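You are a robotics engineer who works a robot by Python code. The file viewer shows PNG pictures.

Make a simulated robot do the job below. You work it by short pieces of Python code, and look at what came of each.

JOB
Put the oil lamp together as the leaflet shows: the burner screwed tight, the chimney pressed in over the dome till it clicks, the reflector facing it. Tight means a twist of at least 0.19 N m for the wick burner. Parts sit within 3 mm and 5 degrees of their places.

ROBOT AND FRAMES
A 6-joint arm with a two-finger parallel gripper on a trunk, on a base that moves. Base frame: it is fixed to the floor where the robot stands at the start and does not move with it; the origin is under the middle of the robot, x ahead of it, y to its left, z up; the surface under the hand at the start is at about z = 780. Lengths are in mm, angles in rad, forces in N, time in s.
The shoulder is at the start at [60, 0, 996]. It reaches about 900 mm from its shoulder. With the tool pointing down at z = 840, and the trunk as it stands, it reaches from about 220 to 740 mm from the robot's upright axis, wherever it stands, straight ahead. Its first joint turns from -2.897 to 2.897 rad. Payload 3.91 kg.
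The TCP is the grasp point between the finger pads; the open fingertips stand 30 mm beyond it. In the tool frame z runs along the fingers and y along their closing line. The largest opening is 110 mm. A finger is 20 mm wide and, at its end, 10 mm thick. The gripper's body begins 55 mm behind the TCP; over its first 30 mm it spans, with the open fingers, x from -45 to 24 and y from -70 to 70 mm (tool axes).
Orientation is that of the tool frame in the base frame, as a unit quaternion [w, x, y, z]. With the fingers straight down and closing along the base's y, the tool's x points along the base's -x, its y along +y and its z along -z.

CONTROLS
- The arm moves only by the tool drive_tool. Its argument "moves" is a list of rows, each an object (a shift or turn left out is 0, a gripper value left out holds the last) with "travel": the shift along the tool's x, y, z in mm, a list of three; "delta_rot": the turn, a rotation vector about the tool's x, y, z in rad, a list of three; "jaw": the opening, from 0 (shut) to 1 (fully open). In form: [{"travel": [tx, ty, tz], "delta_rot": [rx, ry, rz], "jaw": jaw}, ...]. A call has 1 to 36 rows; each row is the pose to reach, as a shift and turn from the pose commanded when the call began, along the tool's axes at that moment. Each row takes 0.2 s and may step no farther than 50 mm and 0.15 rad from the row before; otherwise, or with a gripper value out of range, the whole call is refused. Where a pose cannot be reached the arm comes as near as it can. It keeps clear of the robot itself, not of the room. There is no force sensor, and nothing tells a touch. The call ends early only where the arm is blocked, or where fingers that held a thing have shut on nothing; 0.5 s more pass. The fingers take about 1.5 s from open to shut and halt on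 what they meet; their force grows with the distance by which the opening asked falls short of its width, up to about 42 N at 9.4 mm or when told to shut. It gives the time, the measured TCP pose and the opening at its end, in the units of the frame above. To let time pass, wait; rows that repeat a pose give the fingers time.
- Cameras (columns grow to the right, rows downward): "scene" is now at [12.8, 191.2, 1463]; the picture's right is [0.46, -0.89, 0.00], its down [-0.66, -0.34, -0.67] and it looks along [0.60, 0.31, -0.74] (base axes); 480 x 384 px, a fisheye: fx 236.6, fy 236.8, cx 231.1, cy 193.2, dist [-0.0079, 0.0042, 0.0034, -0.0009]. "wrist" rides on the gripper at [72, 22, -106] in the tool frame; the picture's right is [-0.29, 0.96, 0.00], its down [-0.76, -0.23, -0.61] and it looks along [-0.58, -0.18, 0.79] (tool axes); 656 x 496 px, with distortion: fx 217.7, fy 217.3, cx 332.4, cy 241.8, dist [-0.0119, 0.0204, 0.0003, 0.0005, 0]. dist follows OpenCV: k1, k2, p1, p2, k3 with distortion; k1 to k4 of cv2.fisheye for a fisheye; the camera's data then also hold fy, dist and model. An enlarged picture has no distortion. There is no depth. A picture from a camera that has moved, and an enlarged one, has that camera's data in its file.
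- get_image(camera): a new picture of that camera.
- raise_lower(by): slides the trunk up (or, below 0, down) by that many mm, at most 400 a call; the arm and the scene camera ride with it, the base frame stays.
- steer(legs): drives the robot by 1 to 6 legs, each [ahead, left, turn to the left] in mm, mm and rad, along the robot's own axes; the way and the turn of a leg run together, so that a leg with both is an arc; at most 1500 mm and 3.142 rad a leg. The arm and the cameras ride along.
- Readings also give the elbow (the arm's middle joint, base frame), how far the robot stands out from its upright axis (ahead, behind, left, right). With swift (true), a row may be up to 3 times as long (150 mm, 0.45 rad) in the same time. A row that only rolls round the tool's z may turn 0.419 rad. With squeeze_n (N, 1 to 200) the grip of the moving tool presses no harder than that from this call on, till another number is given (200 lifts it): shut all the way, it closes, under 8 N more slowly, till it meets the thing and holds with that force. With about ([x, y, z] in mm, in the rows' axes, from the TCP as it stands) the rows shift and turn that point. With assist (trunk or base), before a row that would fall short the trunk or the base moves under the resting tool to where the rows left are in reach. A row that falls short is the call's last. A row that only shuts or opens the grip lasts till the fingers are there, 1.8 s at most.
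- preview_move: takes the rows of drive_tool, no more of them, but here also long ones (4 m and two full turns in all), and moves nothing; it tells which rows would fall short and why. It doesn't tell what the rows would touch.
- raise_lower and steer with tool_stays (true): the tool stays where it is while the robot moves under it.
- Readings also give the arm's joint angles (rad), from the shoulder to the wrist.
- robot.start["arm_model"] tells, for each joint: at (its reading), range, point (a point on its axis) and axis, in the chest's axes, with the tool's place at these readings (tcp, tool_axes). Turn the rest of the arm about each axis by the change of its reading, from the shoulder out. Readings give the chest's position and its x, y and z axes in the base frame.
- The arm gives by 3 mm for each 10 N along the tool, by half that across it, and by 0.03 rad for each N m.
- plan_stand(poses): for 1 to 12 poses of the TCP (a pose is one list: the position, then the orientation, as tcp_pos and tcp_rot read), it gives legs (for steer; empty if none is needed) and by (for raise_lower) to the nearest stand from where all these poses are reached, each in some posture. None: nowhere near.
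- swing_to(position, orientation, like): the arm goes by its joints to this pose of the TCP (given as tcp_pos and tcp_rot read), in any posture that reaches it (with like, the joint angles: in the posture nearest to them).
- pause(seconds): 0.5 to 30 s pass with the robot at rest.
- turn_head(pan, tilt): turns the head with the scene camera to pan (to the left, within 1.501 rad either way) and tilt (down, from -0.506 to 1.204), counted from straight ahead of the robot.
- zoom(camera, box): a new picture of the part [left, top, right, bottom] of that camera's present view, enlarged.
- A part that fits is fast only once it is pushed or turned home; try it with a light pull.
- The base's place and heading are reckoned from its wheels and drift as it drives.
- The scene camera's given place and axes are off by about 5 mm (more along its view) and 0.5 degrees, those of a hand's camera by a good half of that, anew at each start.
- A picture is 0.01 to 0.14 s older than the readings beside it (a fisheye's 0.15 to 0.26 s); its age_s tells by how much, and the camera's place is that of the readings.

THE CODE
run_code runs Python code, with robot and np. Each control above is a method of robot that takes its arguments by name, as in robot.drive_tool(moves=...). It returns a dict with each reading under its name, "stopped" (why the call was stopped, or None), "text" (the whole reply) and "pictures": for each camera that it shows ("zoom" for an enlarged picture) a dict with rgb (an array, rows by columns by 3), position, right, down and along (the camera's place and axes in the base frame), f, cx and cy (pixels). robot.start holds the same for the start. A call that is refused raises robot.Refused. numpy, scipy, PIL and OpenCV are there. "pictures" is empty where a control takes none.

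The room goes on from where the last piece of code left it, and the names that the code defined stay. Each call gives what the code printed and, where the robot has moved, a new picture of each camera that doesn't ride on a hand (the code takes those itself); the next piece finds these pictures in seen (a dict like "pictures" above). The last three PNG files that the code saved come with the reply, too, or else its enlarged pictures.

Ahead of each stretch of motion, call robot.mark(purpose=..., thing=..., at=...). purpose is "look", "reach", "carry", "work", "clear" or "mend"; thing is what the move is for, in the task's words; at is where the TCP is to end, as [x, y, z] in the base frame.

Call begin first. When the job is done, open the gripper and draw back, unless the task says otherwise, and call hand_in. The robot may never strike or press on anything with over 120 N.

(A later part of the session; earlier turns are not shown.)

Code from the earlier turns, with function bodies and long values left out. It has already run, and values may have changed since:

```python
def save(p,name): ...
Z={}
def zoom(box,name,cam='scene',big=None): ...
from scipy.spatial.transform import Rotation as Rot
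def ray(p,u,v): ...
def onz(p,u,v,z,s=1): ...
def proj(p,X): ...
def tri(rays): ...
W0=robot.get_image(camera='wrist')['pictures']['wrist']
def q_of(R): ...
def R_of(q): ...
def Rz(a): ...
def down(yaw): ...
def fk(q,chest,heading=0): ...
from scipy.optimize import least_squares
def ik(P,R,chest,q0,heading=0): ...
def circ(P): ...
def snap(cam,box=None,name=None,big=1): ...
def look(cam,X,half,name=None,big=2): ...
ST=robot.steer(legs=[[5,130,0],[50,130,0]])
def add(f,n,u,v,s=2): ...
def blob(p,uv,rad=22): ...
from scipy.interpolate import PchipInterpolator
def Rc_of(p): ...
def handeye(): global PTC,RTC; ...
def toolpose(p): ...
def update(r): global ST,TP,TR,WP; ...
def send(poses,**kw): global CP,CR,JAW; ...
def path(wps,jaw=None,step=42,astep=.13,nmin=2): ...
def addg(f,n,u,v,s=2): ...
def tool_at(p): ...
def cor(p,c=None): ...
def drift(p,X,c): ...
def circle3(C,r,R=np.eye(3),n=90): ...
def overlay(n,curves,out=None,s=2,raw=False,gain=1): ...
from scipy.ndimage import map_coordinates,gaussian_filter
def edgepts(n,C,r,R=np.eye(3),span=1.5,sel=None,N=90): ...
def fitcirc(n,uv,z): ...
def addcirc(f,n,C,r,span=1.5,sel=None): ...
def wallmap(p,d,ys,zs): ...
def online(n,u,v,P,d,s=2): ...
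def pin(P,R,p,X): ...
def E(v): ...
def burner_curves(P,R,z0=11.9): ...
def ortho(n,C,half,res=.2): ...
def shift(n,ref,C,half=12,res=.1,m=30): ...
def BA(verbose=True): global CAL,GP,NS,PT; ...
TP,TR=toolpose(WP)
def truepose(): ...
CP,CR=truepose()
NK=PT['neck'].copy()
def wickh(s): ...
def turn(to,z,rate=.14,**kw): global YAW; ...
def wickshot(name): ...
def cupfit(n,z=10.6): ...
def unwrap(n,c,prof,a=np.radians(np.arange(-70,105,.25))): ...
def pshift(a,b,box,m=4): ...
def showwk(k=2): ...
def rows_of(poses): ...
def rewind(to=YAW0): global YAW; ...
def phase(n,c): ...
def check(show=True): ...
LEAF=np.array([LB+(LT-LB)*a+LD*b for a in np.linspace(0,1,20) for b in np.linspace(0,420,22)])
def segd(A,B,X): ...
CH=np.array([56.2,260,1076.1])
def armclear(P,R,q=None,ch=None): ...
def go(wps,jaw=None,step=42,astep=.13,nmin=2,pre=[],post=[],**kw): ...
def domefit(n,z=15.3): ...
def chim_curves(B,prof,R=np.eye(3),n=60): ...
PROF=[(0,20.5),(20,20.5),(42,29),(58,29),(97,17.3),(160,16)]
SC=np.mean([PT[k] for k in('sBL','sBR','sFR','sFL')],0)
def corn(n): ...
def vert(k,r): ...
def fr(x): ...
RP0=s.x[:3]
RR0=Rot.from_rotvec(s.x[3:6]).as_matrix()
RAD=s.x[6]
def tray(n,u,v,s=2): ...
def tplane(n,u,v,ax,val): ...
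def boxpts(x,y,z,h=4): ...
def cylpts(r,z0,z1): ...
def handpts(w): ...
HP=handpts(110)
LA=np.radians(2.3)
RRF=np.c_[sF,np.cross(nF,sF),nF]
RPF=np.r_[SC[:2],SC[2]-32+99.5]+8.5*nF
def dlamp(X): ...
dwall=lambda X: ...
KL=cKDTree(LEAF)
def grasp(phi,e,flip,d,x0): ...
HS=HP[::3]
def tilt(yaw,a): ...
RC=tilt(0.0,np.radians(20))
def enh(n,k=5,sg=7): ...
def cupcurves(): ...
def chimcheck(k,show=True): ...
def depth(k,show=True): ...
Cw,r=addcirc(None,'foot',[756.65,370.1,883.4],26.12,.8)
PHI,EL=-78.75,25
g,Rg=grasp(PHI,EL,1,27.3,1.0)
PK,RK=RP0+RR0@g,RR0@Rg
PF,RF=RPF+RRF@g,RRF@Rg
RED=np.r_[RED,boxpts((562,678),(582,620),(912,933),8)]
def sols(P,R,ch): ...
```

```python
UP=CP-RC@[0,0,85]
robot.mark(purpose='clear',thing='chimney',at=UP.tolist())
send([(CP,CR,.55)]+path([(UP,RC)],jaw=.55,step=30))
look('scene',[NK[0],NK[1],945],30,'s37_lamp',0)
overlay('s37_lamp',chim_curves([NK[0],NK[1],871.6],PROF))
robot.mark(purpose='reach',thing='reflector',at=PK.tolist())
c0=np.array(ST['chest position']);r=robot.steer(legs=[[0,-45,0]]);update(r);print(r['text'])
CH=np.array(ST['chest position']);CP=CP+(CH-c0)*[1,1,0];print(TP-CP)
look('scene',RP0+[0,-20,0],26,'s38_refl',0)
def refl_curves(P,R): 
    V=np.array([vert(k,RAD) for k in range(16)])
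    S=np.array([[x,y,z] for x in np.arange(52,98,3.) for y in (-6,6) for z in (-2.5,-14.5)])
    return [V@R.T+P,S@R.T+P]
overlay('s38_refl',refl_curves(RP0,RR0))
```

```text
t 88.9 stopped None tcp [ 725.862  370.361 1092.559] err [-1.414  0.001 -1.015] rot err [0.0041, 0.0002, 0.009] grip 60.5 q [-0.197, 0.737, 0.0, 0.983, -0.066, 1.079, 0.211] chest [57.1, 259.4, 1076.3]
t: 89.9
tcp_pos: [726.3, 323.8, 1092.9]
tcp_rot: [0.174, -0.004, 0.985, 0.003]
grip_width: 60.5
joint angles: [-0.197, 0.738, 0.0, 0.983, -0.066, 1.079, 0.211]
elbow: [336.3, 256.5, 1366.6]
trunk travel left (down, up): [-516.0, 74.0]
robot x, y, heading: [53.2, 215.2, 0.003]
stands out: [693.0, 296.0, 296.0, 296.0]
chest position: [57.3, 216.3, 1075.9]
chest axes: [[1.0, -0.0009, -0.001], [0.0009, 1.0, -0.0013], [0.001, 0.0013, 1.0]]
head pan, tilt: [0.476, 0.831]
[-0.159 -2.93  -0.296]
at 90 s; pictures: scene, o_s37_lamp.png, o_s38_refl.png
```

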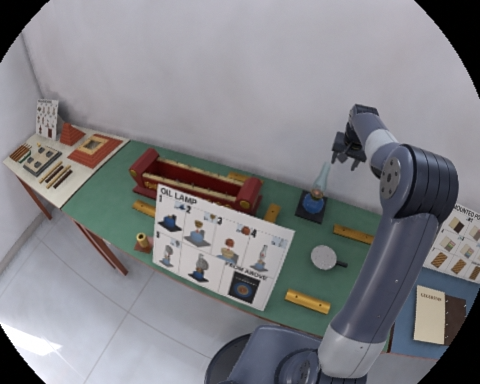

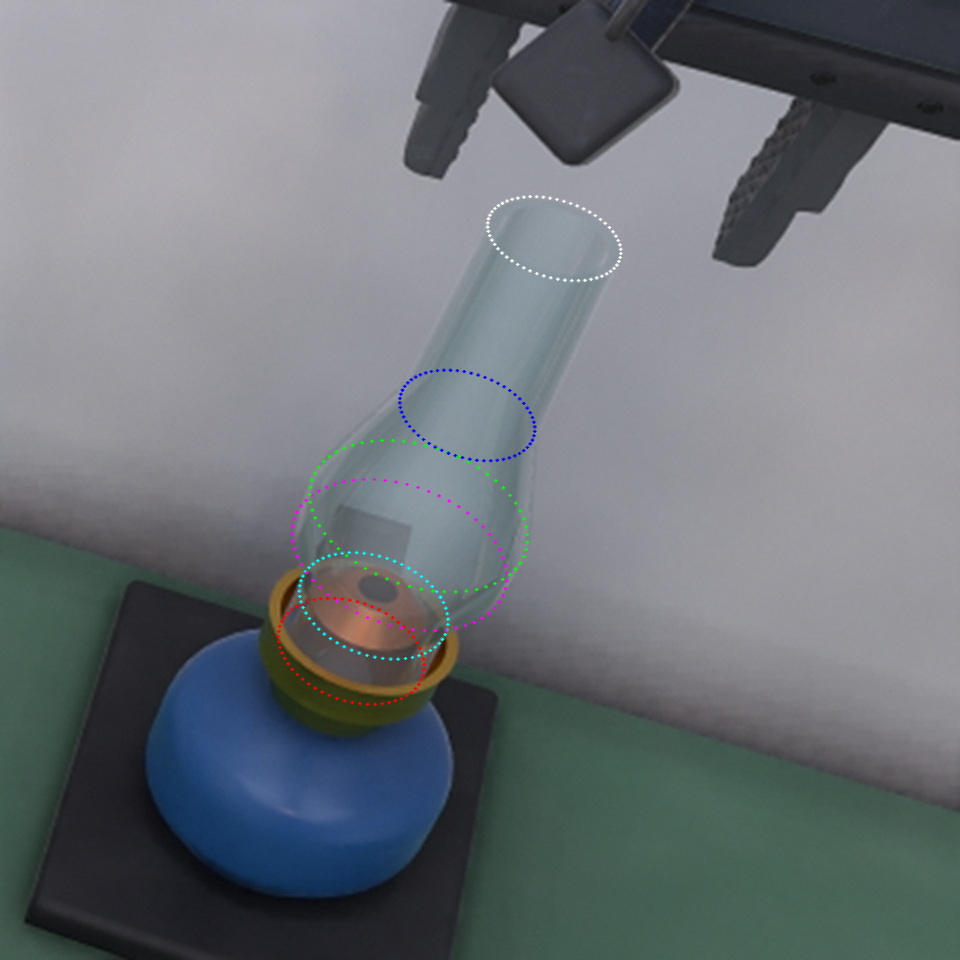

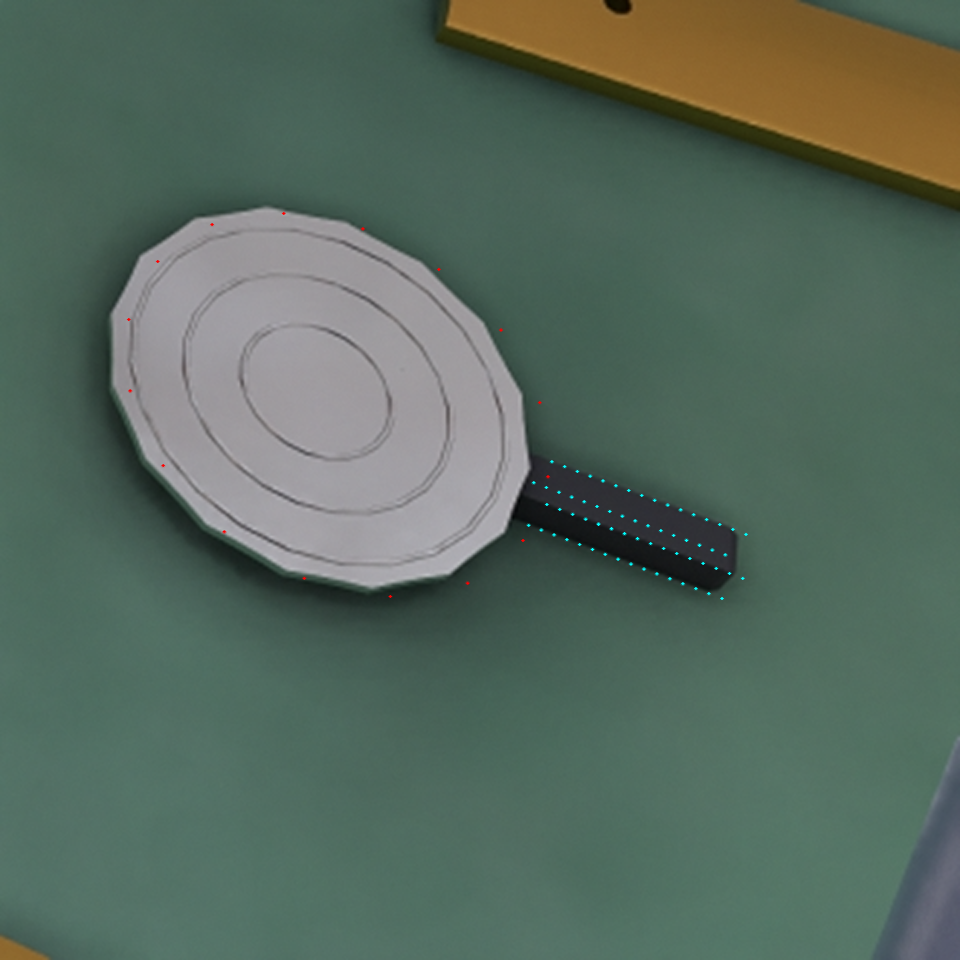

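```python
def disc_edges(n,P,R,span,ks=range(16)):
    p=cor(Z[n]);im=gaussian_filter(p['rgb'][...,0].astype(float),.7);out=[]
    for k in ks:
        a,b=vert(k,RAD),vert(k+1,RAD);nm=(a+b)/np.linalg.norm(a+b)
        for t in np.linspace(.25,.75,5):
            ds=np.linspace(-span,span,61);uv=proj(p,(a+(b-a)*t+ds[:,None]*nm)@R.T+P)
            if uv.min()<2 or uv[:,0].max()>im.shape[1]-3 or uv[:,1].max()>im.shape[0]-3: continue
            v=map_coordinates(im,uv.T[::-1],order=1);gr=-np.gradient(gaussian_filter(v,1));i=gr.argmax()
            if 2<i<58 and v[:i].max()-v[i:].min()>25: out.append((k,uv[i]))
    return out
def discfit(n,P,R,dof,spans=(4,2,1.2),ks=range(16)):
    p=cor(Z[n])
    for sp in spans:
        ed=disc_edges(n,P,R,sp,ks);D=np.array([ray(p,*uv)[1] for k,uv in ed]);N=np.array([vert(k+.5,1) for k,uv in ed])
        def pose(x): y=np.zeros(6);y[dof]=x;return P+R@y[:3],R@E(y[3:]*10)
        def f(x):
            P_,R_=pose(x);o=R_.T@(p['position']-P_);d=D@R_;X=o-d*(o[2]/d[:,2])[:,None];return (X*N).sum(1)-RAD*np.cos(np.pi/16)
        s=least_squares(f,np.zeros(len(dof)),loss='cauchy',f_scale=.15*sp);P,R=pose(s.x)
    print(n,'edges',len(ed),'res',np.median(abs(s.fun)).round(3));return P,R
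RR1=Rz(-1.514);RP1,RR1=discfit('s38_refl',RP0+[0,4.3,0],RR1,[0,1,5],(2,1.2));print(RP1,Rot.from_matrix(RR1).as_rotvec())
CR=Rot.from_rotvec([.002,0,.007]).as_matrix()@CR;CP=CP+[0,-2,-.8]
PK,RK=RP1+RR1@g,RR1@Rg
PRE=PK-RK@[0,0,22]+[0,0,32]
def jpath(qs,Pend,Rend,step=40,astep=.135):
    s=np.r_[0,np.cumsum([np.linalg.norm((b-a)*[3,3,0,3,1,1,1]) for a,b in zip(qs,qs[1:])])];f=PchipInterpolator(s/s[-1],qs)
    tt=np.linspace(0,1,300);G=[fk(f(t),CH)[:2] for t in tt]
    L=np.r_[0,np.cumsum([max(np.linalg.norm(b[0]-a[0])/step,Rot.from_matrix(b[1]@a[1].T).magnitude()/astep) for a,b in zip(G,G[1:])])]
    n=2
    while True:
        k=np.arange(n);v=np.minimum(1,np.minimum((k+1)/2.5,(n-k)/3.5))
        if v.sum()>=L[-1]:break
        n+=1
    Q=[f(np.interp(x*L[-1],L,tt)) for x in np.cumsum(v)/v.sum()]
    ps=[(fk(q,CH)[0],Rot.from_matrix(fk(q,CH)[1]).as_matrix()) for q in Q];ps[-1]=(Pend,Rend);return ps,Q
def report(ps,Q,extra=None):
    for (P,R),q in zip(ps,Q):
        X=(HS if extra is None else np.r_[HS,extra])@R.T+P;J=fk(q,CH)[2]
        print(np.round(P),np.round(R[:,2],2),'lamp',round(dlamp(X).min()),'wall',round(dwall(X).min()),'low',round(X[:,2].min()),'leaf',round(KL.query(X)[0].min()),round(segd(J[4]-(J[5]-J[4])*.45,J[5],LEAF)),np.round(q[4:],2))
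qa=ik(CP,CR,CH,ST['joint angles'])[0];qb,e=ik(PRE,RK,CH,[-.3,1.1,0,2.2,-2.7,1.3,.1]);print(qb,e,ik(PK,RK,CH,qb))
qm=ik(PRE+[0,-5,75],Rz(-.12)@RK,CH,qb)[0];q1=(qa+qm)/2;q1[0]=-.1
ps,Q=jpath([qa,q1,qm,qb],PRE,RK);report(ps,Q)
PS=[(P,R,1.0) for P,R in ps];print(len(PS),robot.preview_move(moves=rows_of(PS))['text'])
```

```text
s38_refl edges 80 res 0.249
[547.041 266.001 794.735] [ 0.     0.    -1.516]
[-0.391  1.145  0.     2.213 -2.647  1.322  0.112] 2.165685556119409e-13 (array([-0.348,  1.273,  0.   ,  2.093, -2.688,  1.334,  0.107]), np.float64(2.524435481357056e-13))
[ 724.  313. 1085.] [ 0.33 -0.03 -0.94] lamp 24 wall 119 low 1050 leaf 206 293 [-0.11  1.08  0.21]
[ 716.  287. 1069.] [ 0.3  -0.11 -0.95] lamp 18 wall 126 low 1029 leaf 199 288 [-0.18  1.08  0.2 ]
[ 704.  256. 1050.] [ 0.26 -0.21 -0.94] lamp 50 wall 137 low 1004 leaf 192 281 [-0.28  1.08  0.19]
[ 690.  226. 1032.] [ 0.21 -0.31 -0.93] lamp 81 wall 149 low 981 leaf 189 272 [-0.39  1.08  0.18]
[ 674.  198. 1018.] [ 0.18 -0.41 -0.9 ] lamp 90 wall 162 low 962 leaf 190 263 [-0.5   1.08  0.17]
[ 659.  174. 1006.] [ 0.15 -0.49 -0.86] lamp 90 wall 175 low 947 leaf 194 253 [-0.61  1.09  0.16]
[644. 153. 997.] [ 0.13 -0.57 -0.81] lamp 90 wall 188 low 934 leaf 199 242 [-0.72  1.09  0.15]
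[631. 136. 990.] [ 0.11 -0.64 -0.76] lamp 90 wall 202 low 925 leaf 205 231 [-0.82  1.09  0.14]
[618. 120. 984.] [ 0.11 -0.7  -0.7 ] lamp 90 wall 215 low 918 leaf 194 220 [-0.93  1.09  0.13]
[607. 108. 980.] [ 0.12 -0.75 -0.64] lamp 90 wall 226 low 914 leaf 177 208 [-1.04  1.09  0.12]
[597.  97. 977.] [ 0.14 -0.8  -0.59] lamp 90 wall 232 low 912 leaf 161 197 [-1.14  1.09  0.11]
[588.  89. 975.] [ 0.17 -0.83 -0.53] lamp 90 wall 237 low 911 leaf 147 186 [-1.24  1.1   0.1 ]
[580.  86. 972.] [ 0.22 -0.85 -0.48] lamp 90 wall 239 low 911 leaf 134 174 [-1.34  1.1   0.09]
[574.  89. 969.] [ 0.27 -0.86 -0.44] lamp 90 wall 241 low 912 leaf 121 161 [-1.44  1.1   0.08]
[568.  96. 966.] [ 0.33 -0.85 -0.41] lamp 90 wall 243 low 912 leaf 107 146 [-1.52  1.1   0.06]
[563. 106. 963.] [ 0.39 -0.84 -0.39] lamp 90 wall 244 low 913 leaf 96 132 [-1.61  1.1   0.05]
[558. 118. 959.] [ 0.46 -0.81 -0.37] lamp 90 wall 247 low 913 leaf 84 120 [-1.69  1.1   0.04]
[553. 132. 956.] [ 0.52 -0.77 -0.35] lamp 90 wall 251 low 913 leaf 70 110 [-1.77  1.1   0.04]
[547. 148. 952.] [ 0.59 -0.73 -0.35] lamp 90 wall 256 low 913 leaf 59 102 [-1.85  1.1   0.03]
[541. 164. 947.] [ 0.65 -0.68 -0.35] lamp 90 wall 263 low 913 leaf 53 96 [-1.93  1.1   0.02]
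[534. 182. 943.] [ 0.71 -0.61 -0.36] lamp 90 wall 270 low 912 leaf 54 94 [-2.01  1.1   0.01]
[526. 200. 938.] [ 0.76 -0.54 -0.37] lamp 90 wall 279 low 911 leaf 61 94 [-2.09  1.1  -0.  ]
[518. 218. 933.] [ 0.8  -0.46 -0.38] lamp 90 wall 290 low 909 leaf 66 98 [-2.18  1.1  -0.01]
[509. 237. 928.] [ 0.83 -0.38 -0.4 ] lamp 90 wall 302 low 907 leaf 69 104 [-2.26  1.11 -0.02]
[503. 257. 923.] [ 0.86 -0.29 -0.42] lamp 90 wall 314 low 902 leaf 63 109 [-2.36  1.11 -0.02]
[503. 276. 911.] [ 0.89 -0.18 -0.43] lamp 90 wall 319 low 888 leaf 58 109 [-2.49  1.14 -0.01]
[502. 278. 878.] [ 0.89 -0.14 -0.43] lamp 90 wall 323 low 855 leaf 60 106 [-2.59  1.23  0.05]
[502. 275. 856.] [ 0.9  -0.13 -0.43] lamp 90 wall 324 low 834 leaf 65 105 [-2.63  1.29  0.09]
[502. 272. 845.] [ 0.9  -0.13 -0.42] lamp 90 wall 323 low 824 leaf 69 105 [-2.65  1.32  0.11]
29 every row is in reach
at 90 s; pictures: scene
```

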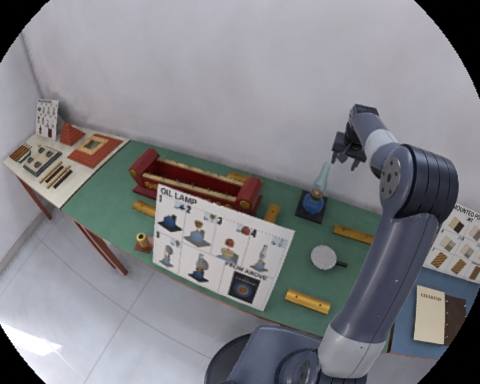

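```python
PS=[(P+[0,0,[4,10,10,6,2][i] if i<5 else 0],R,.55 if i<3 else 1.0) for i,(P,R) in enumerate(ps)]
send(PS)
look('wrist',RP1+[0,-18,0],88,'w39_refl',0)
P2,R2=discfit('w39_refl',RP1,RR1,[0,1,2,5]);print(P2,Rot.from_matrix(R2).as_rotvec())
P3,R3=discfit('w39_refl',P2,R2,[0,1,2,3,4,5],(1.2,1));print(P3,R3[:,2])
overlay('w39_refl',refl_curves(P2,R2))
look('scene',RP1+[-40,0,20],45,'s39_refl',2)
```

```text
t 96.2 stopped None tcp [500.124 271.581 846.146] err [-2.265 -0.788  0.733] rot err [0.0036, 0.0047, 0.0] grip 110.1 q [-0.394, 1.136, 0.0, 2.218, -2.646, 1.316, 0.117] chest [57.2, 213.9, 1076.5]
w39_refl edges 29 res 0.247
[547.467 266.361 794.18 ] [ 0.    0.   -1.52]
w39_refl edges 29 res 0.135
[537.651 269.959 812.598] [ 0.14  -0.075  0.987]
at 96 s; pictures: scene, o_w39_refl.png, s39_refl.png
```

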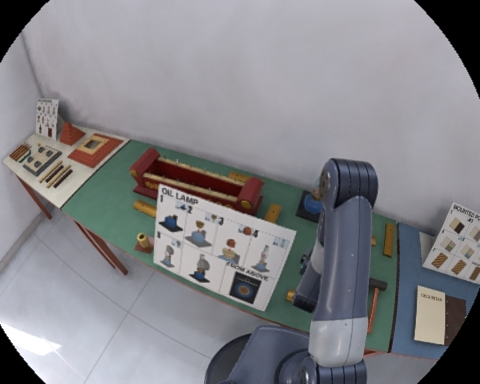

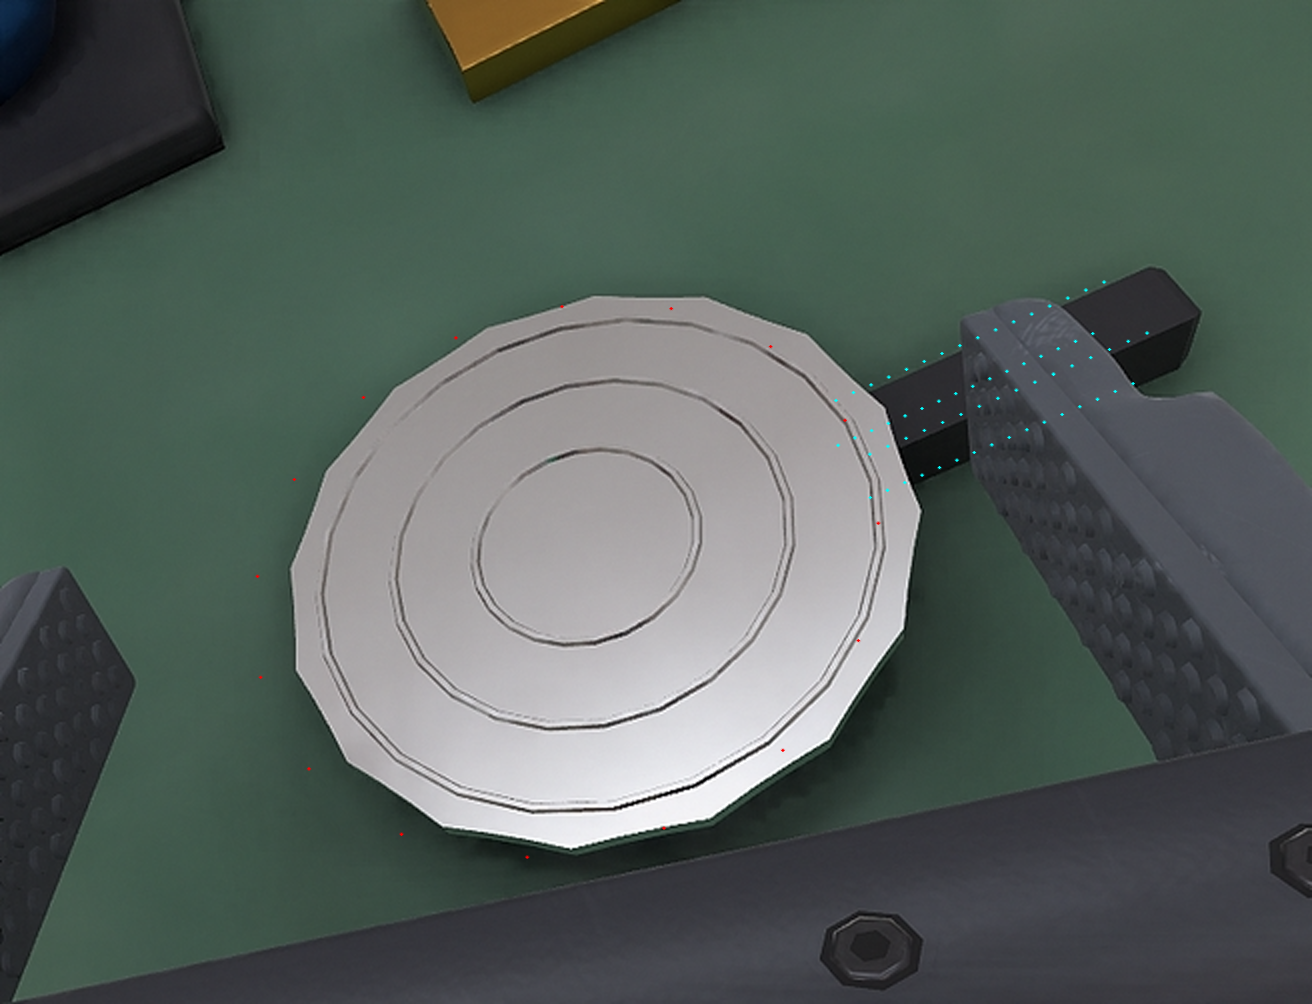

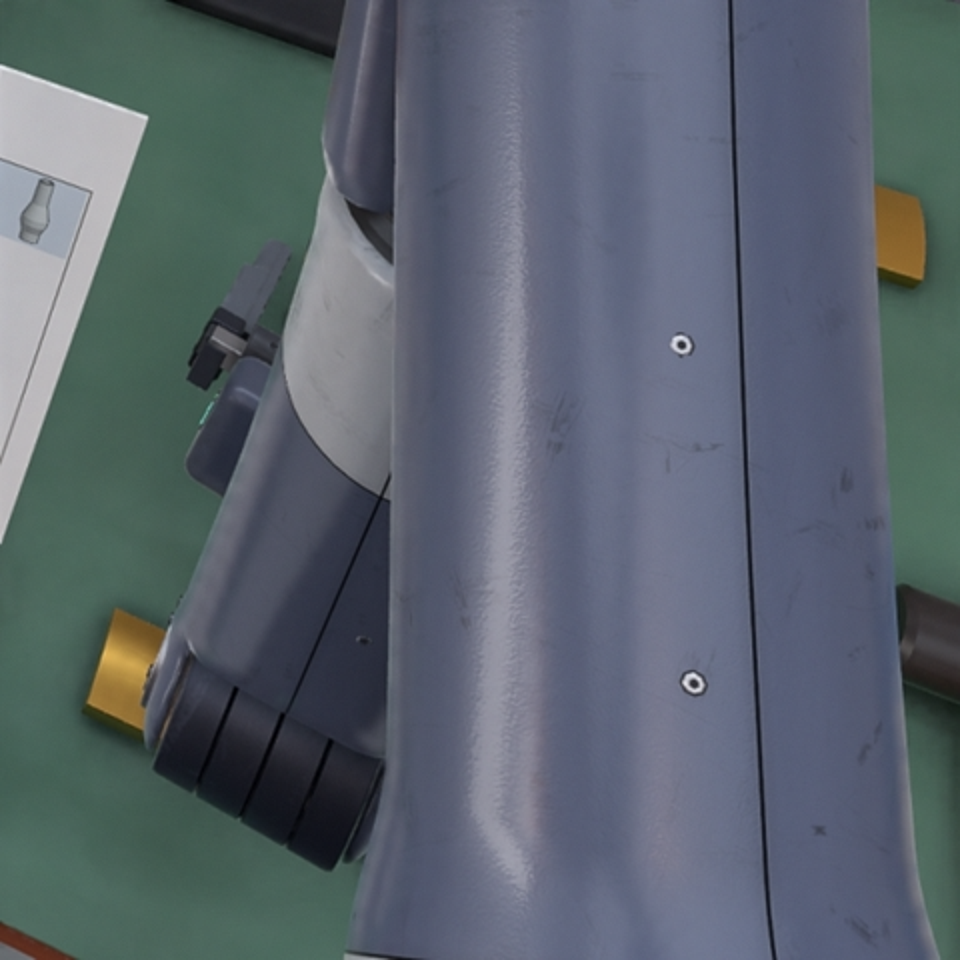

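```python
VV=[(884,408),(921,511),(903,629),(830,741),(711,820),(574,849),(446,826),(350,760),(296,669),(290,569),(325,472),(394,388),(488,328),(595,296),(708,297),(808,334)]
def pnp(n,V,P,R,dof):
    p=cor(Z[n])
    def pose(x): y=np.zeros(6);y[dof]=x;return P+R@y[:3],R@E(y[3:]*10)
    def f(x): P_,R_=pose(x);return ((proj(p,[P_+R_@(vert(k,RAD) if np.isscalar(k) else np.array(k)) for k in V])+.5)*2-.5-np.array(list(V.values()))).ravel()
    s=least_squares(f,np.zeros(len(dof)));print('pnp',np.std(s.fun).round(2));return pose(s.x)
P2,R2=pnp('w39_refl',dict(enumerate(VV)),RP1,RR1,[0,1,2,5]);print(P2,Rot.from_matrix(R2).as_rotvec())
P2,R2=discfit('w39_refl',P2,R2,[0,1,2,5],(1,.8));print(P2,Rot.from_matrix(R2).as_rotvec())
P3,R3=pnp('w39_refl',dict(enumerate(VV)),P2,R2,[0,1,2,3,4,5]);print(P3,R3[:,2])
for uv,z in [((1151,267),-2.5),((1192,315),-2.5),((1182,366),-14.5),((1201,313),-3.7),((916,481),-14.5),((899,447),-2.5)]: print(R2.T@(onz(cor(Z['w39_refl']),*uv,P2[2]+z,2)-P2))
print('base corner',onz(cor(Z['w39_refl']),225,148,780,2),PT['bFR'])
print('tips',tplane('w39_refl',66,568,2,29.85),tplane('w39_refl',135,683,2,29.85),tplane('w39_refl',961,317,2,29.85),tplane('w39_refl',971,476,2,29.85))
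```

```text
pnp 1.11
[546.305 260.067 794.331] [ 0.     0.    -1.514]
w39_refl edges 80 res 0.048
[546.85  260.219 793.858] [ 0.     0.    -1.513]
pnp 0.94
[546.491 260.058 794.019] [-0.008 -0.002  1.   ]
[98.249  5.288 -2.5  ]
[98.028 -5.97  -2.5  ]
[ 98.872  -6.35  -14.5  ]
[100.015  -5.528  -3.7  ]
[ 53.644  -5.97  -14.5  ]
[50.34  -6.309 -2.5  ]
base corner [696.187 306.061 780.   ] [696.951 307.64  780.502]
tips [  9.414 -55.768  29.85 ] [ -9.736 -55.88   29.85 ] [ 9.813 55.829 29.85 ] [-10.676  55.538  29.85 ]
at 96 s; pictures: none, as the robot has not moved
```

```python
CP,CR=TP.copy(),TR.copy()
RP2=np.array([546.7,260.2,794.1]);PK,RK=RP2+R2@g,R2@Rg
robot.mark(purpose='reach',thing='reflector',at=PK.tolist())
go([(PK-RK@[0,0,7]+[0,0,6],RK),(PK,RK)],step=15)
look('wrist',RP2+[0,-18,0],108,'w40_refl',0)
P4,R4=discfit('w40_refl',RP2,R2,[0,1,2,5],(3,1.5,.8),ks=[0,1,7,8,9,10,11,12,13,14]);print(P4,Rot.from_matrix(R4).as_rotvec())
print('want',g,'have',R4.T@(TP-P4),'rot',Rot.from_matrix(R4.T@TR@Rg.T).as_rotvec())
X=(HP@TR.T+TP-P4)@R4;print('table',X[:,2].min()+14.5,'stem',np.linalg.norm(np.maximum(np.abs(X-[50,0,-8.5])-[50,6,6],0),axis=1).min())
overlay('w40_refl',refl_curves(P4,R4))
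```

```text
t 97.6 stopped None tcp [523.401 261.983 803.02 ] err [ 1.625 -1.69  -0.461] rot err [0.0014, -0.0028, 0.0005] grip 110.1 q [-0.323, 1.276, 0.0, 2.093, -2.717, 1.342, 0.103] chest [57.3, 213.9, 1076.5]
w40_refl edges 50 res 0.064
[548.123 259.023 793.34 ] [ 0.     0.    -1.526]
want [ -4.909 -24.681   9.381] have [ -4.058 -24.566   9.68 ] rot [0.003 0.001 0.014]
table 2.3798844819226606 stem 1.5995357072789256
at 98 s; pictures: scene, o_w40_refl.png
```

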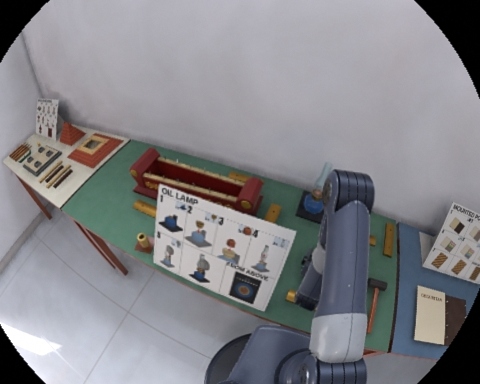

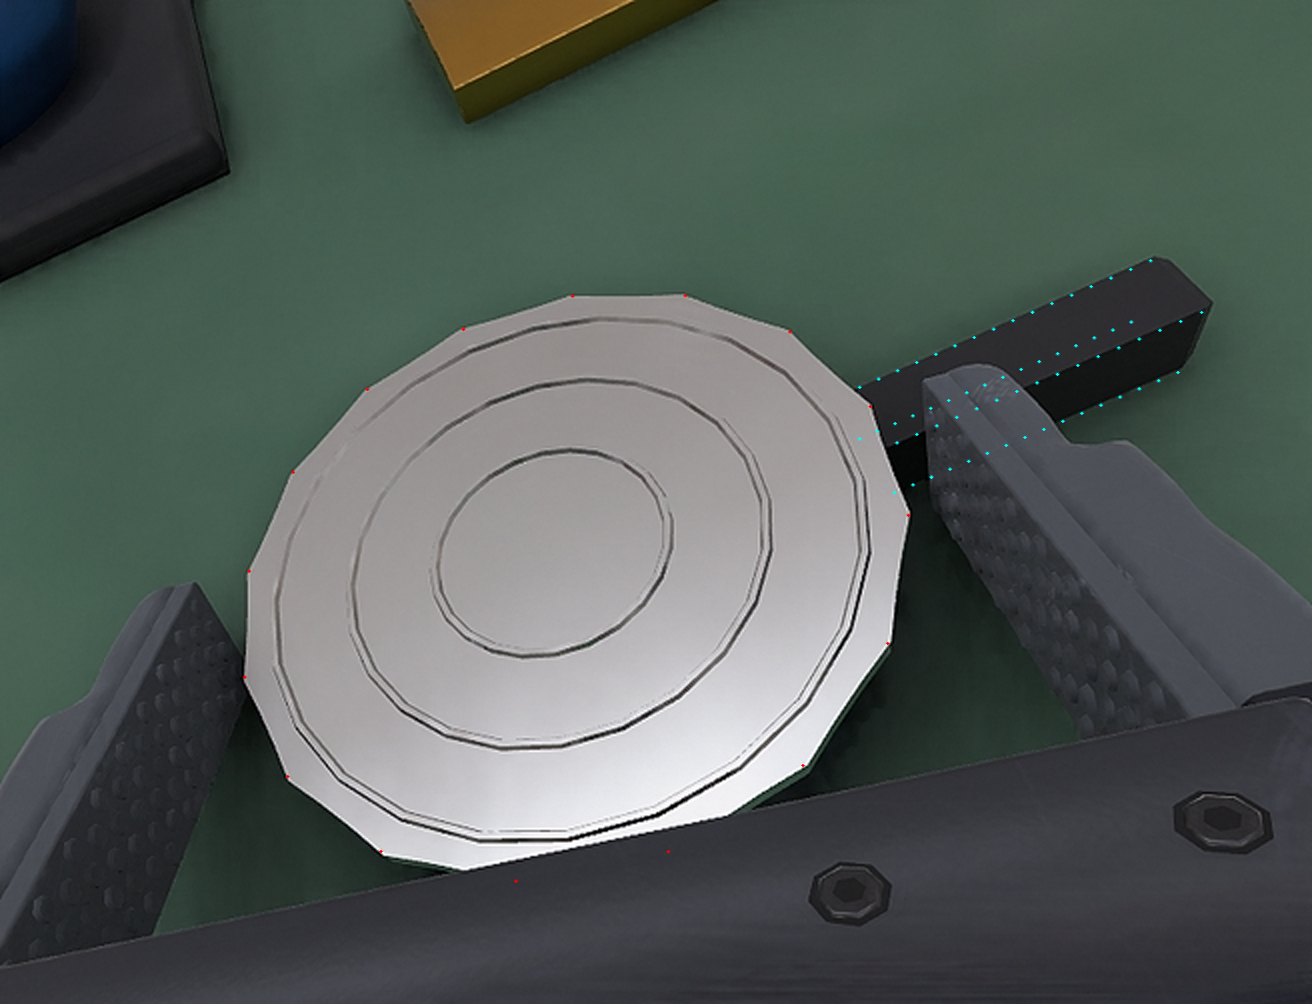

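```python
Rn=Rz(-.008);Pn=RP2+Rn@(CP-RP2)+R2@[-.4,0,0]
send([(Pn,Rn@CR,.96),(Pn,Rn@CR,0.0)],squeeze_n=36)
KS=[0,1,7,8,9,10,11,12,13,14]
def held(k,Pt,Rt,show=True):
    n=f'w{k}_refl';look('wrist',TP+TR@(Pt+Rt@[20,0,0]),108,n,0)
    P,R=discfit(n,TP+TR@Pt,TR@Rt,[0,1,2,3,4,5],(2.5,1.2,.8),ks=KS)
    if show: overlay(n,refl_curves(P,R))
    Pt2,Rt2=TR.T@(P-TP),TR.T@R;print('in tool',Pt2,'rot vs plan (deg)',np.degrees(Rot.from_matrix(Rg@Rt2).as_rotvec()),'tip',Pt2+Rt2@[99.5,0,-8.5]);return Pt2,Rt2
Pt,Rt=held(41,-Rg.T@g,Rg.T,False)
robot.mark(purpose='carry',thing='reflector',at=PF.tolist())
go([(CP+[6,-2,60],CR)],step=22)
Pt,Rt=held(42,Pt,Rt)
```

```text
t 98.7 stopped None tcp [522.349 263.758 802.436] err [ 0.567 -0.514 -1.045] rot err [0.0017, -0.0044, 0.0032] grip 98.0 q [-0.332, 1.278, 0.0, 2.089, -2.704, 1.342, 0.108] chest [57.3, 213.9, 1076.5]
w41_refl edges 49 res 0.054
in tool [ 3.366 -0.079 28.028] rot vs plan (deg) [ 0.058 -0.101 -2.554] tip [ 2.182 98.291 45.192]
t 100.3 stopped None tcp [528.694 261.83  862.815] err [ 0.913 -0.441 -0.666] rot err [0.0011, -0.0013, 0.0038] grip 98.0 q [-0.314, 1.056, 0.0, 2.18, -2.702, 1.222, 0.047] chest [57.3, 213.8, 1076.5]
w42_refl edges 50 res 0.054
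in tool [ 3.325 -0.156 28.075] rot vs plan (deg) [ 0.103 -0.219 -2.177] tip [ 2.603 98.128 45.747]
at 100 s; pictures: scene, o_w42_refl.png
```

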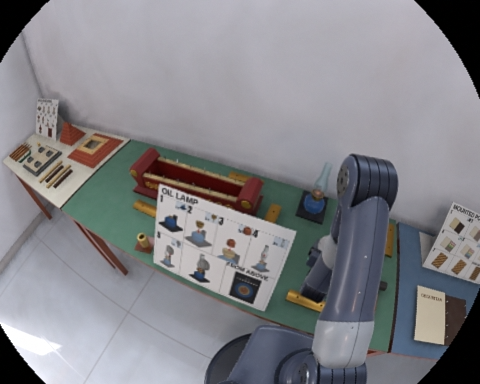

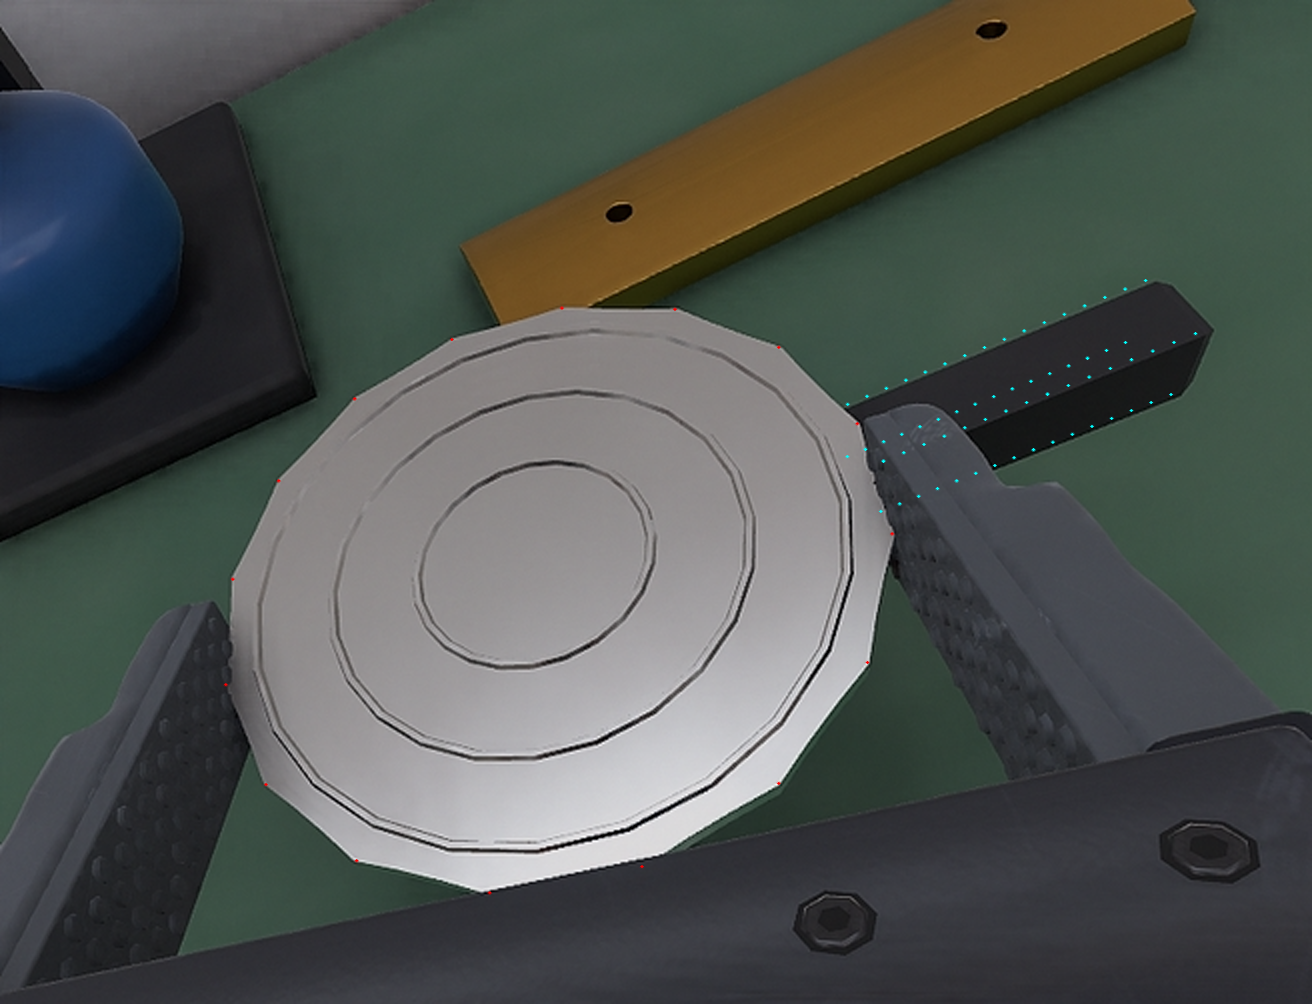

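```python
Rt=Rg.T@E([0,-3,-44]);RF=RRF@Rt.T;PF=RPF-RF@Pt
RPTS=np.r_[np.array([vert(k,RAD) for k in np.arange(0,16,.5)]),boxpts((45,99.5),(-6,6),(-14.5,-2.5),6)]
DRV=np.array([-12,225,0.]);HI=PF+[-2,0,200]-DRV
qa=ik(CP,CR,CH,ST['joint angles'])[0];qb,e=ik(HI,RF,CH,[-.2,1,0,.8,-1.5,1.3,.5]);print(qb,e)
qm=ik(np.array([640,175,1020]),Rot.from_matrix([CR,RF]).mean().as_matrix(),CH,(qa+qb)/2)[0]
ps,Q=jpath([qa,qm,qb],HI,RF,step=34,astep=.115);report(ps,Q,RPTS@Rt.T+Pt)
for f in np.linspace(0,1,7):
    J=fk(qb,CH+DRV*f)[2];X=np.r_[HS,RPTS@Rt.T+Pt]@RF.T+HI+DRV*f
    print(round(f,2),'lamp',round(dlamp(X).min()),'wall',round(dwall(X).min()),'upper',round(segd(J[1],J[3],LEAF)),'fore',round(segd(J[4]-(J[5]-J[4])*.45,J[5],LEAF)))
print(armclear(PF,RF,qb,CH+DRV))
PS=[(P,R,None) for P,R in ps];print(len(PS),robot.preview_move(moves=rows_of(PS))['text'])
```

```text
[-0.225  1.054  0.     0.804 -1.509  1.288  0.327] 2.8139644171272444e-13
[534. 259. 870.] [ 0.9  -0.15 -0.41] lamp 90 wall 258 low 844 leaf 78 110 [-2.68  1.22  0.07]
[545. 252. 882.] [ 0.91 -0.18 -0.37] lamp 90 wall 247 low 852 leaf 78 109 [-2.65  1.22  0.11]
[558. 243. 898.] [ 0.92 -0.22 -0.34] lamp 90 wall 234 low 862 leaf 77 109 [-2.62  1.21  0.16]
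[571. 234. 914.] [ 0.92 -0.26 -0.3 ] lamp 90 wall 223 low 872 leaf 75 110 [-2.58  1.2   0.21]
[582. 225. 931.] [ 0.92 -0.3  -0.26] lamp 90 wall 214 low 882 leaf 73 111 [-2.55  1.2   0.26]
[593. 215. 948.] [ 0.91 -0.34 -0.22] lamp 90 wall 205 low 893 leaf 73 113 [-2.51  1.19  0.31]
[604. 205. 965.] [ 0.9  -0.38 -0.19] lamp 90 wall 197 low 904 leaf 74 115 [-2.47  1.18  0.36]
[614. 195. 983.] [ 0.89 -0.43 -0.15] lamp 90 wall 191 low 916 leaf 75 118 [-2.43  1.18  0.4 ]
[ 625.  185. 1000.] [ 0.87 -0.47 -0.12] lamp 90 wall 184 low 928 leaf 77 120 [-2.39  1.18  0.44]
[ 637.  176. 1017.] [ 0.85 -0.52 -0.09] lamp 90 wall 176 low 940 leaf 80 122 [-2.33  1.17  0.47]
[ 654.  169. 1033.] [ 0.82 -0.57 -0.06] lamp 90 wall 163 low 952 leaf 86 125 [-2.25  1.17  0.47]
[ 670.  164. 1049.] [ 0.78 -0.62 -0.03] lamp 90 wall 150 low 964 leaf 101 134 [-2.17  1.17  0.47]
[ 685.  159. 1066.] [ 0.74 -0.67 -0.02] lamp 90 wall 137 low 977 leaf 117 146 [-2.09  1.18  0.47]
[ 701.  155. 1083.] [ 0.7  -0.71 -0.01] lamp 90 wall 126 low 991 leaf 131 161 [-2.02  1.18  0.46]
[ 716.  152. 1099.] [ 0.66 -0.75 -0.  ] lamp 90 wall 115 low 1004 leaf 148 177 [-1.94  1.19  0.46]
[ 732.  151. 1115.] [ 0.62 -0.79 -0.01] lamp 90 wall 103 low 1017 leaf 168 194 [-1.86  1.2   0.45]
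[ 750.  152. 1128.] [ 0.58 -0.82 -0.03] lamp 90 wall 91 low 1029 leaf 193 210 [-1.78  1.21  0.43]
[ 769.  155. 1138.] [ 0.53 -0.84 -0.05] lamp 90 wall 77 low 1037 leaf 220 221 [-1.69  1.23  0.41]
[ 789.  162. 1141.] [ 0.5  -0.86 -0.09] lamp 90 wall 61 low 1038 leaf 245 225 [-1.6   1.25  0.38]
[ 804.  169. 1135.] [ 0.47 -0.87 -0.12] lamp 90 wall 47 low 1032 leaf 263 221 [-1.54  1.28  0.35]
[ 811.  173. 1131.] [ 0.46 -0.88 -0.14] lamp 90 wall 39 low 1027 leaf 271 216 [-1.51  1.29  0.33]
0.0 lamp 90 wall 39 upper 247 fore 216
0.17 lamp 70 wall 39 upper 229 fore 201
0.33 lamp 54 wall 39 upper 217 fore 193
0.5 lamp 38 wall 39 upper 210 fore 191
0.67 lamp 34 wall 39 upper 209 fore 191
0.83 lamp 34 wall 39 upper 209 fore 192
1.0 lamp 38 wall 38 upper 208 fore 192
(array([-0.224,  1.398,  0.   ,  0.757, -1.597,  1.282,  0.637]), np.float64(0.0), 'upper', 113, 'fore', 90, 'hand', 302)
21 every row is in reach
at 100 s; pictures: scene
```

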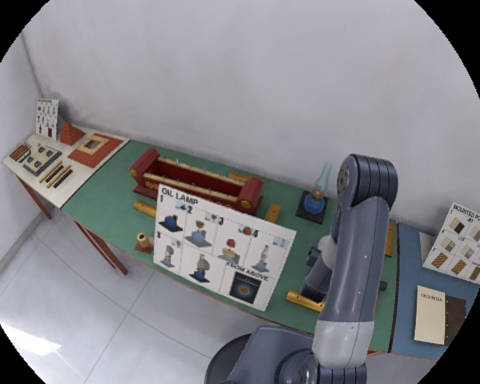

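```python
send(PS)
look('scene',TP+TR@Pt+[0,0,-20],32,'s43_refl',0);overlay('s43_refl',refl_curves(TP+TR@Pt,TR@Rt))
assert ST['stopped'] is None and ST['grip_width']>96
r=robot.steer(legs=[[-12,225,0]]);update(r);print(r['text']);CH=np.array(ST['chest position']);CP,CR=TP.copy(),TR.copy()
snap('wrist',None,'w44',0)
SOCK=lambda S:np.array([S+Rz(LA)@[a*10.8,b*10.8,0] for a,b in((1,1),(1,-1),(-1,-1),(-1,1))])
overlay('w44',refl_curves(TP+TR@Pt,TR@Rt)+[SOCK(SC),np.concatenate(chim_curves([NK[0],NK[1],871.6],PROF,n=20))])
look('scene',[790,370,960],50,'s44',0);overlay('s44',refl_curves(TP+TR@Pt,TR@Rt)+[SOCK(SC),[PT['bFL'],PT['bFR']]])
```

```text
t 105.0 stopped None tcp [ 811.331  174.526 1131.924] err [0.399 1.757 1.379] rot err [-0.0046, -0.0013, -0.0005] grip 98.0 q [-0.229, 1.054, 0.0, 0.799, -1.511, 1.292, 0.325] chest [57.6, 214.8, 1076.2]
t: 106.5
tcp_pos: [798.9, 398.7, 1131.3]
tcp_rot: [0.178, -0.156, 0.735, -0.635]
grip_width: 98.0
joint angles: [-0.227, 1.054, 0.0, 0.801, -1.511, 1.29, 0.326]
elbow: [395.1, 505.0, 1279.3]
trunk travel left (down, up): [-516.0, 74.0]
robot x, y, heading: [43.0, 439.1, -0.002]
stands out: [778.0, 296.0, 297.0, 296.0]
chest position: [43.8, 440.2, 1075.4]
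chest axes: [[1.0, 0.0007, -0.0012], [-0.0007, 1.0, -0.0029], [0.0012, 0.0029, 1.0]]
head pan, tilt: [0.476, 0.831]
at 107 s; pictures: scene, o_s43_refl.png, o_w44.png, o_s44.png
```

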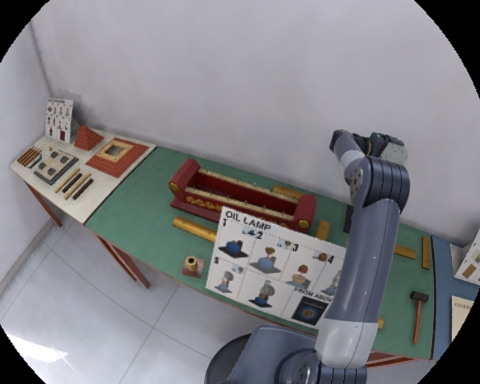

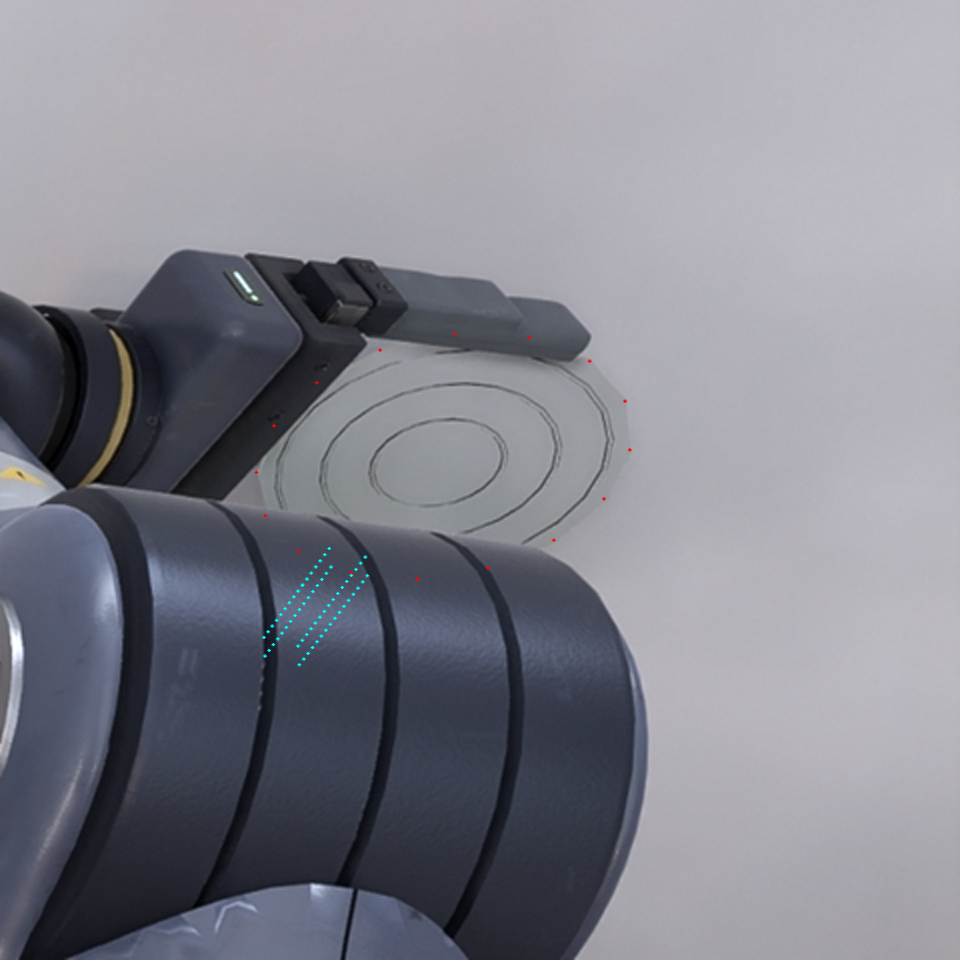

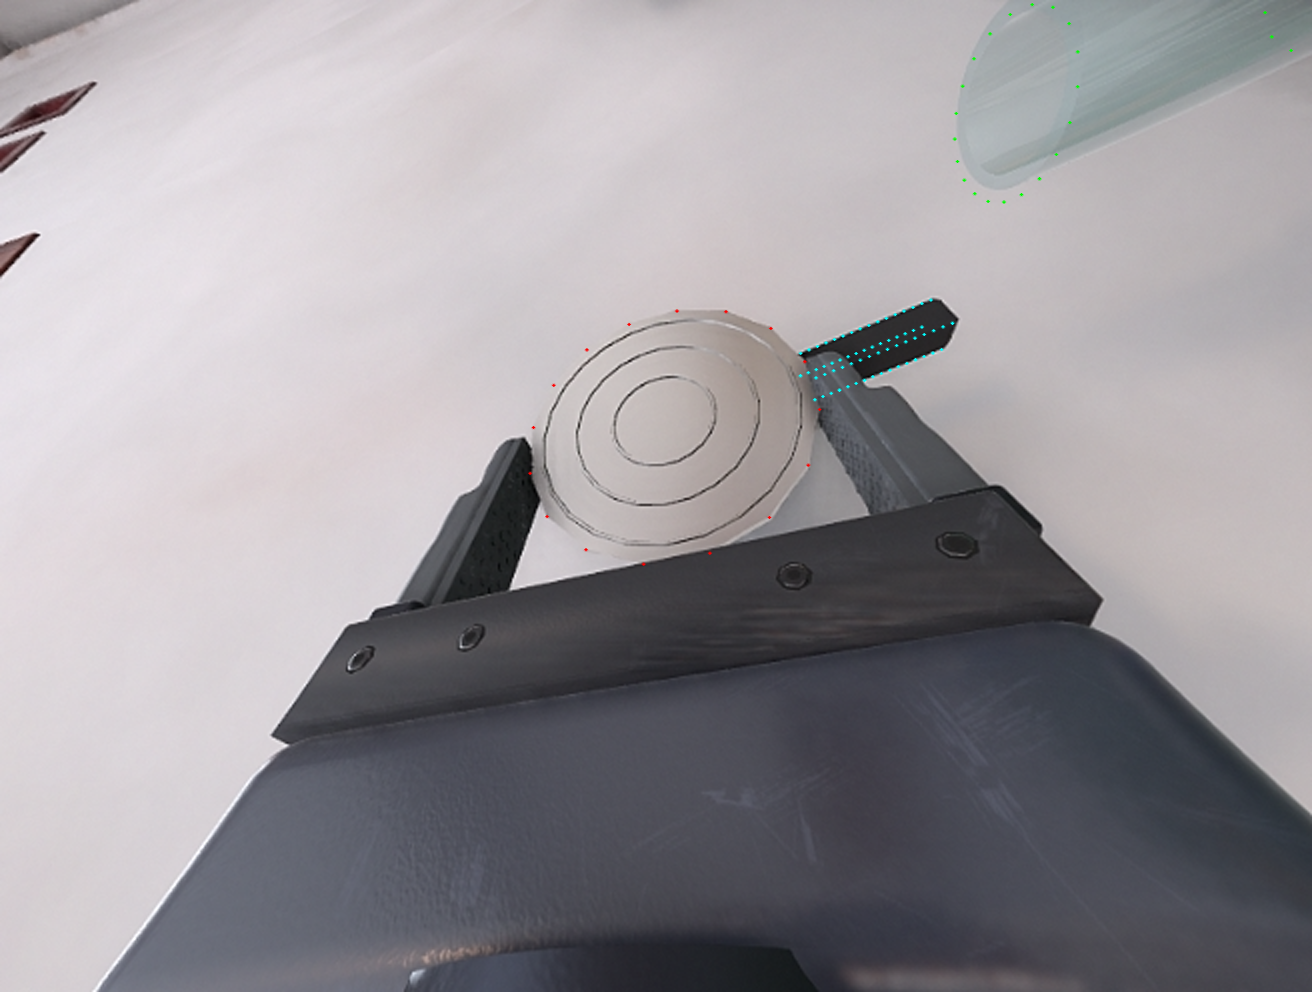

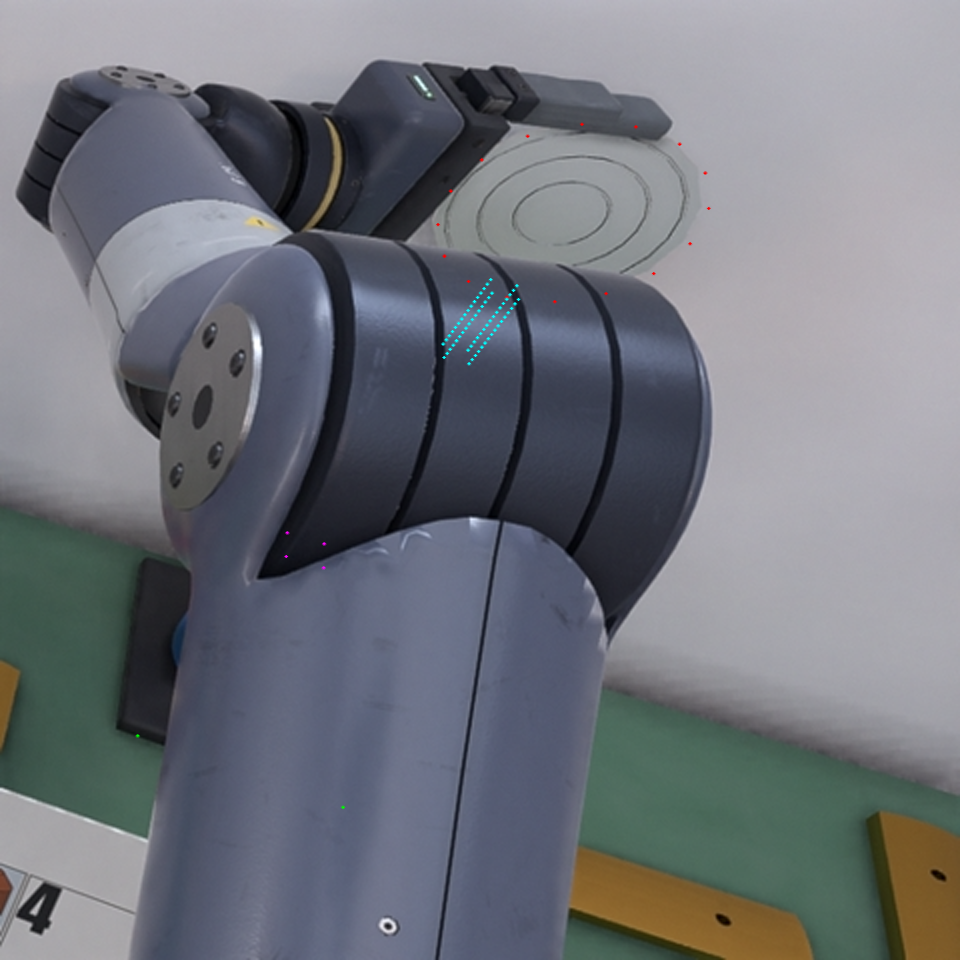

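```python
for f in ('h3','h4','h5','h1','h2','hFLt','bFL'):
    n='s44_'+f;look('scene',PT[f],20,n,0)
    c=blob(Z[n],proj(cor(Z[n]),PT[f]+[0,8,0])[0],34)
    if c is not None: print(f,onz(cor(Z[n]),*c,PT[f][2])-PT[f])
print('bFL',onz(cor(Z['s44']),116,728,780.1,2)-PT['bFL'])
look('scene',TP+TR@[23,-35,-64],22,'s44_hand',0)
overlay('s44_hand',[[TP+TR@[GP[0],y,GP[3]] for y in (-GP[1],-GP[2])]]+refl_curves(TP+TR@Pt,TR@Rt))
overlay('s44_hFLt',[[PT['hFLt'],PT['hFR'],PT['hFL']]])
look('wrist',[NK[0],NK[1],1031.6],60,'w44_top',0)
overlay(enh('w44_top',4),[circle3([NK[0],NK[1],1031.6],15.9)])
C,r=addcirc(None,'w44_top',[NK[0]-2,NK[1]-1.5,1031.6],15.9,2.0);print(C-NK)
print(Z['s44']['position'],Z['s44']['right'],Z['s43_refl']['position'],Z['s43_refl']['right'],Z['s38_refl']['right'],Z['s37_lamp']['right'])
```

```text
bFL [-0.506 12.767 -0.009]
None w44_top [ 754.963  368.794 1031.6  ] 15.82 0.024
[ -2.285  -0.566 170.204]
[  56.9  631.8 1542.8] [ 0.459 -0.888  0.002] [  70.2  404.8 1543.3] [ 0.458 -0.889  0.   ] [ 0.458 -0.889  0.001] [ 0.458 -0.889  0.   ]
at 107 s; pictures: o_s44_hand.png, o_s44_hFLt.png, o_w44_topE.png
```

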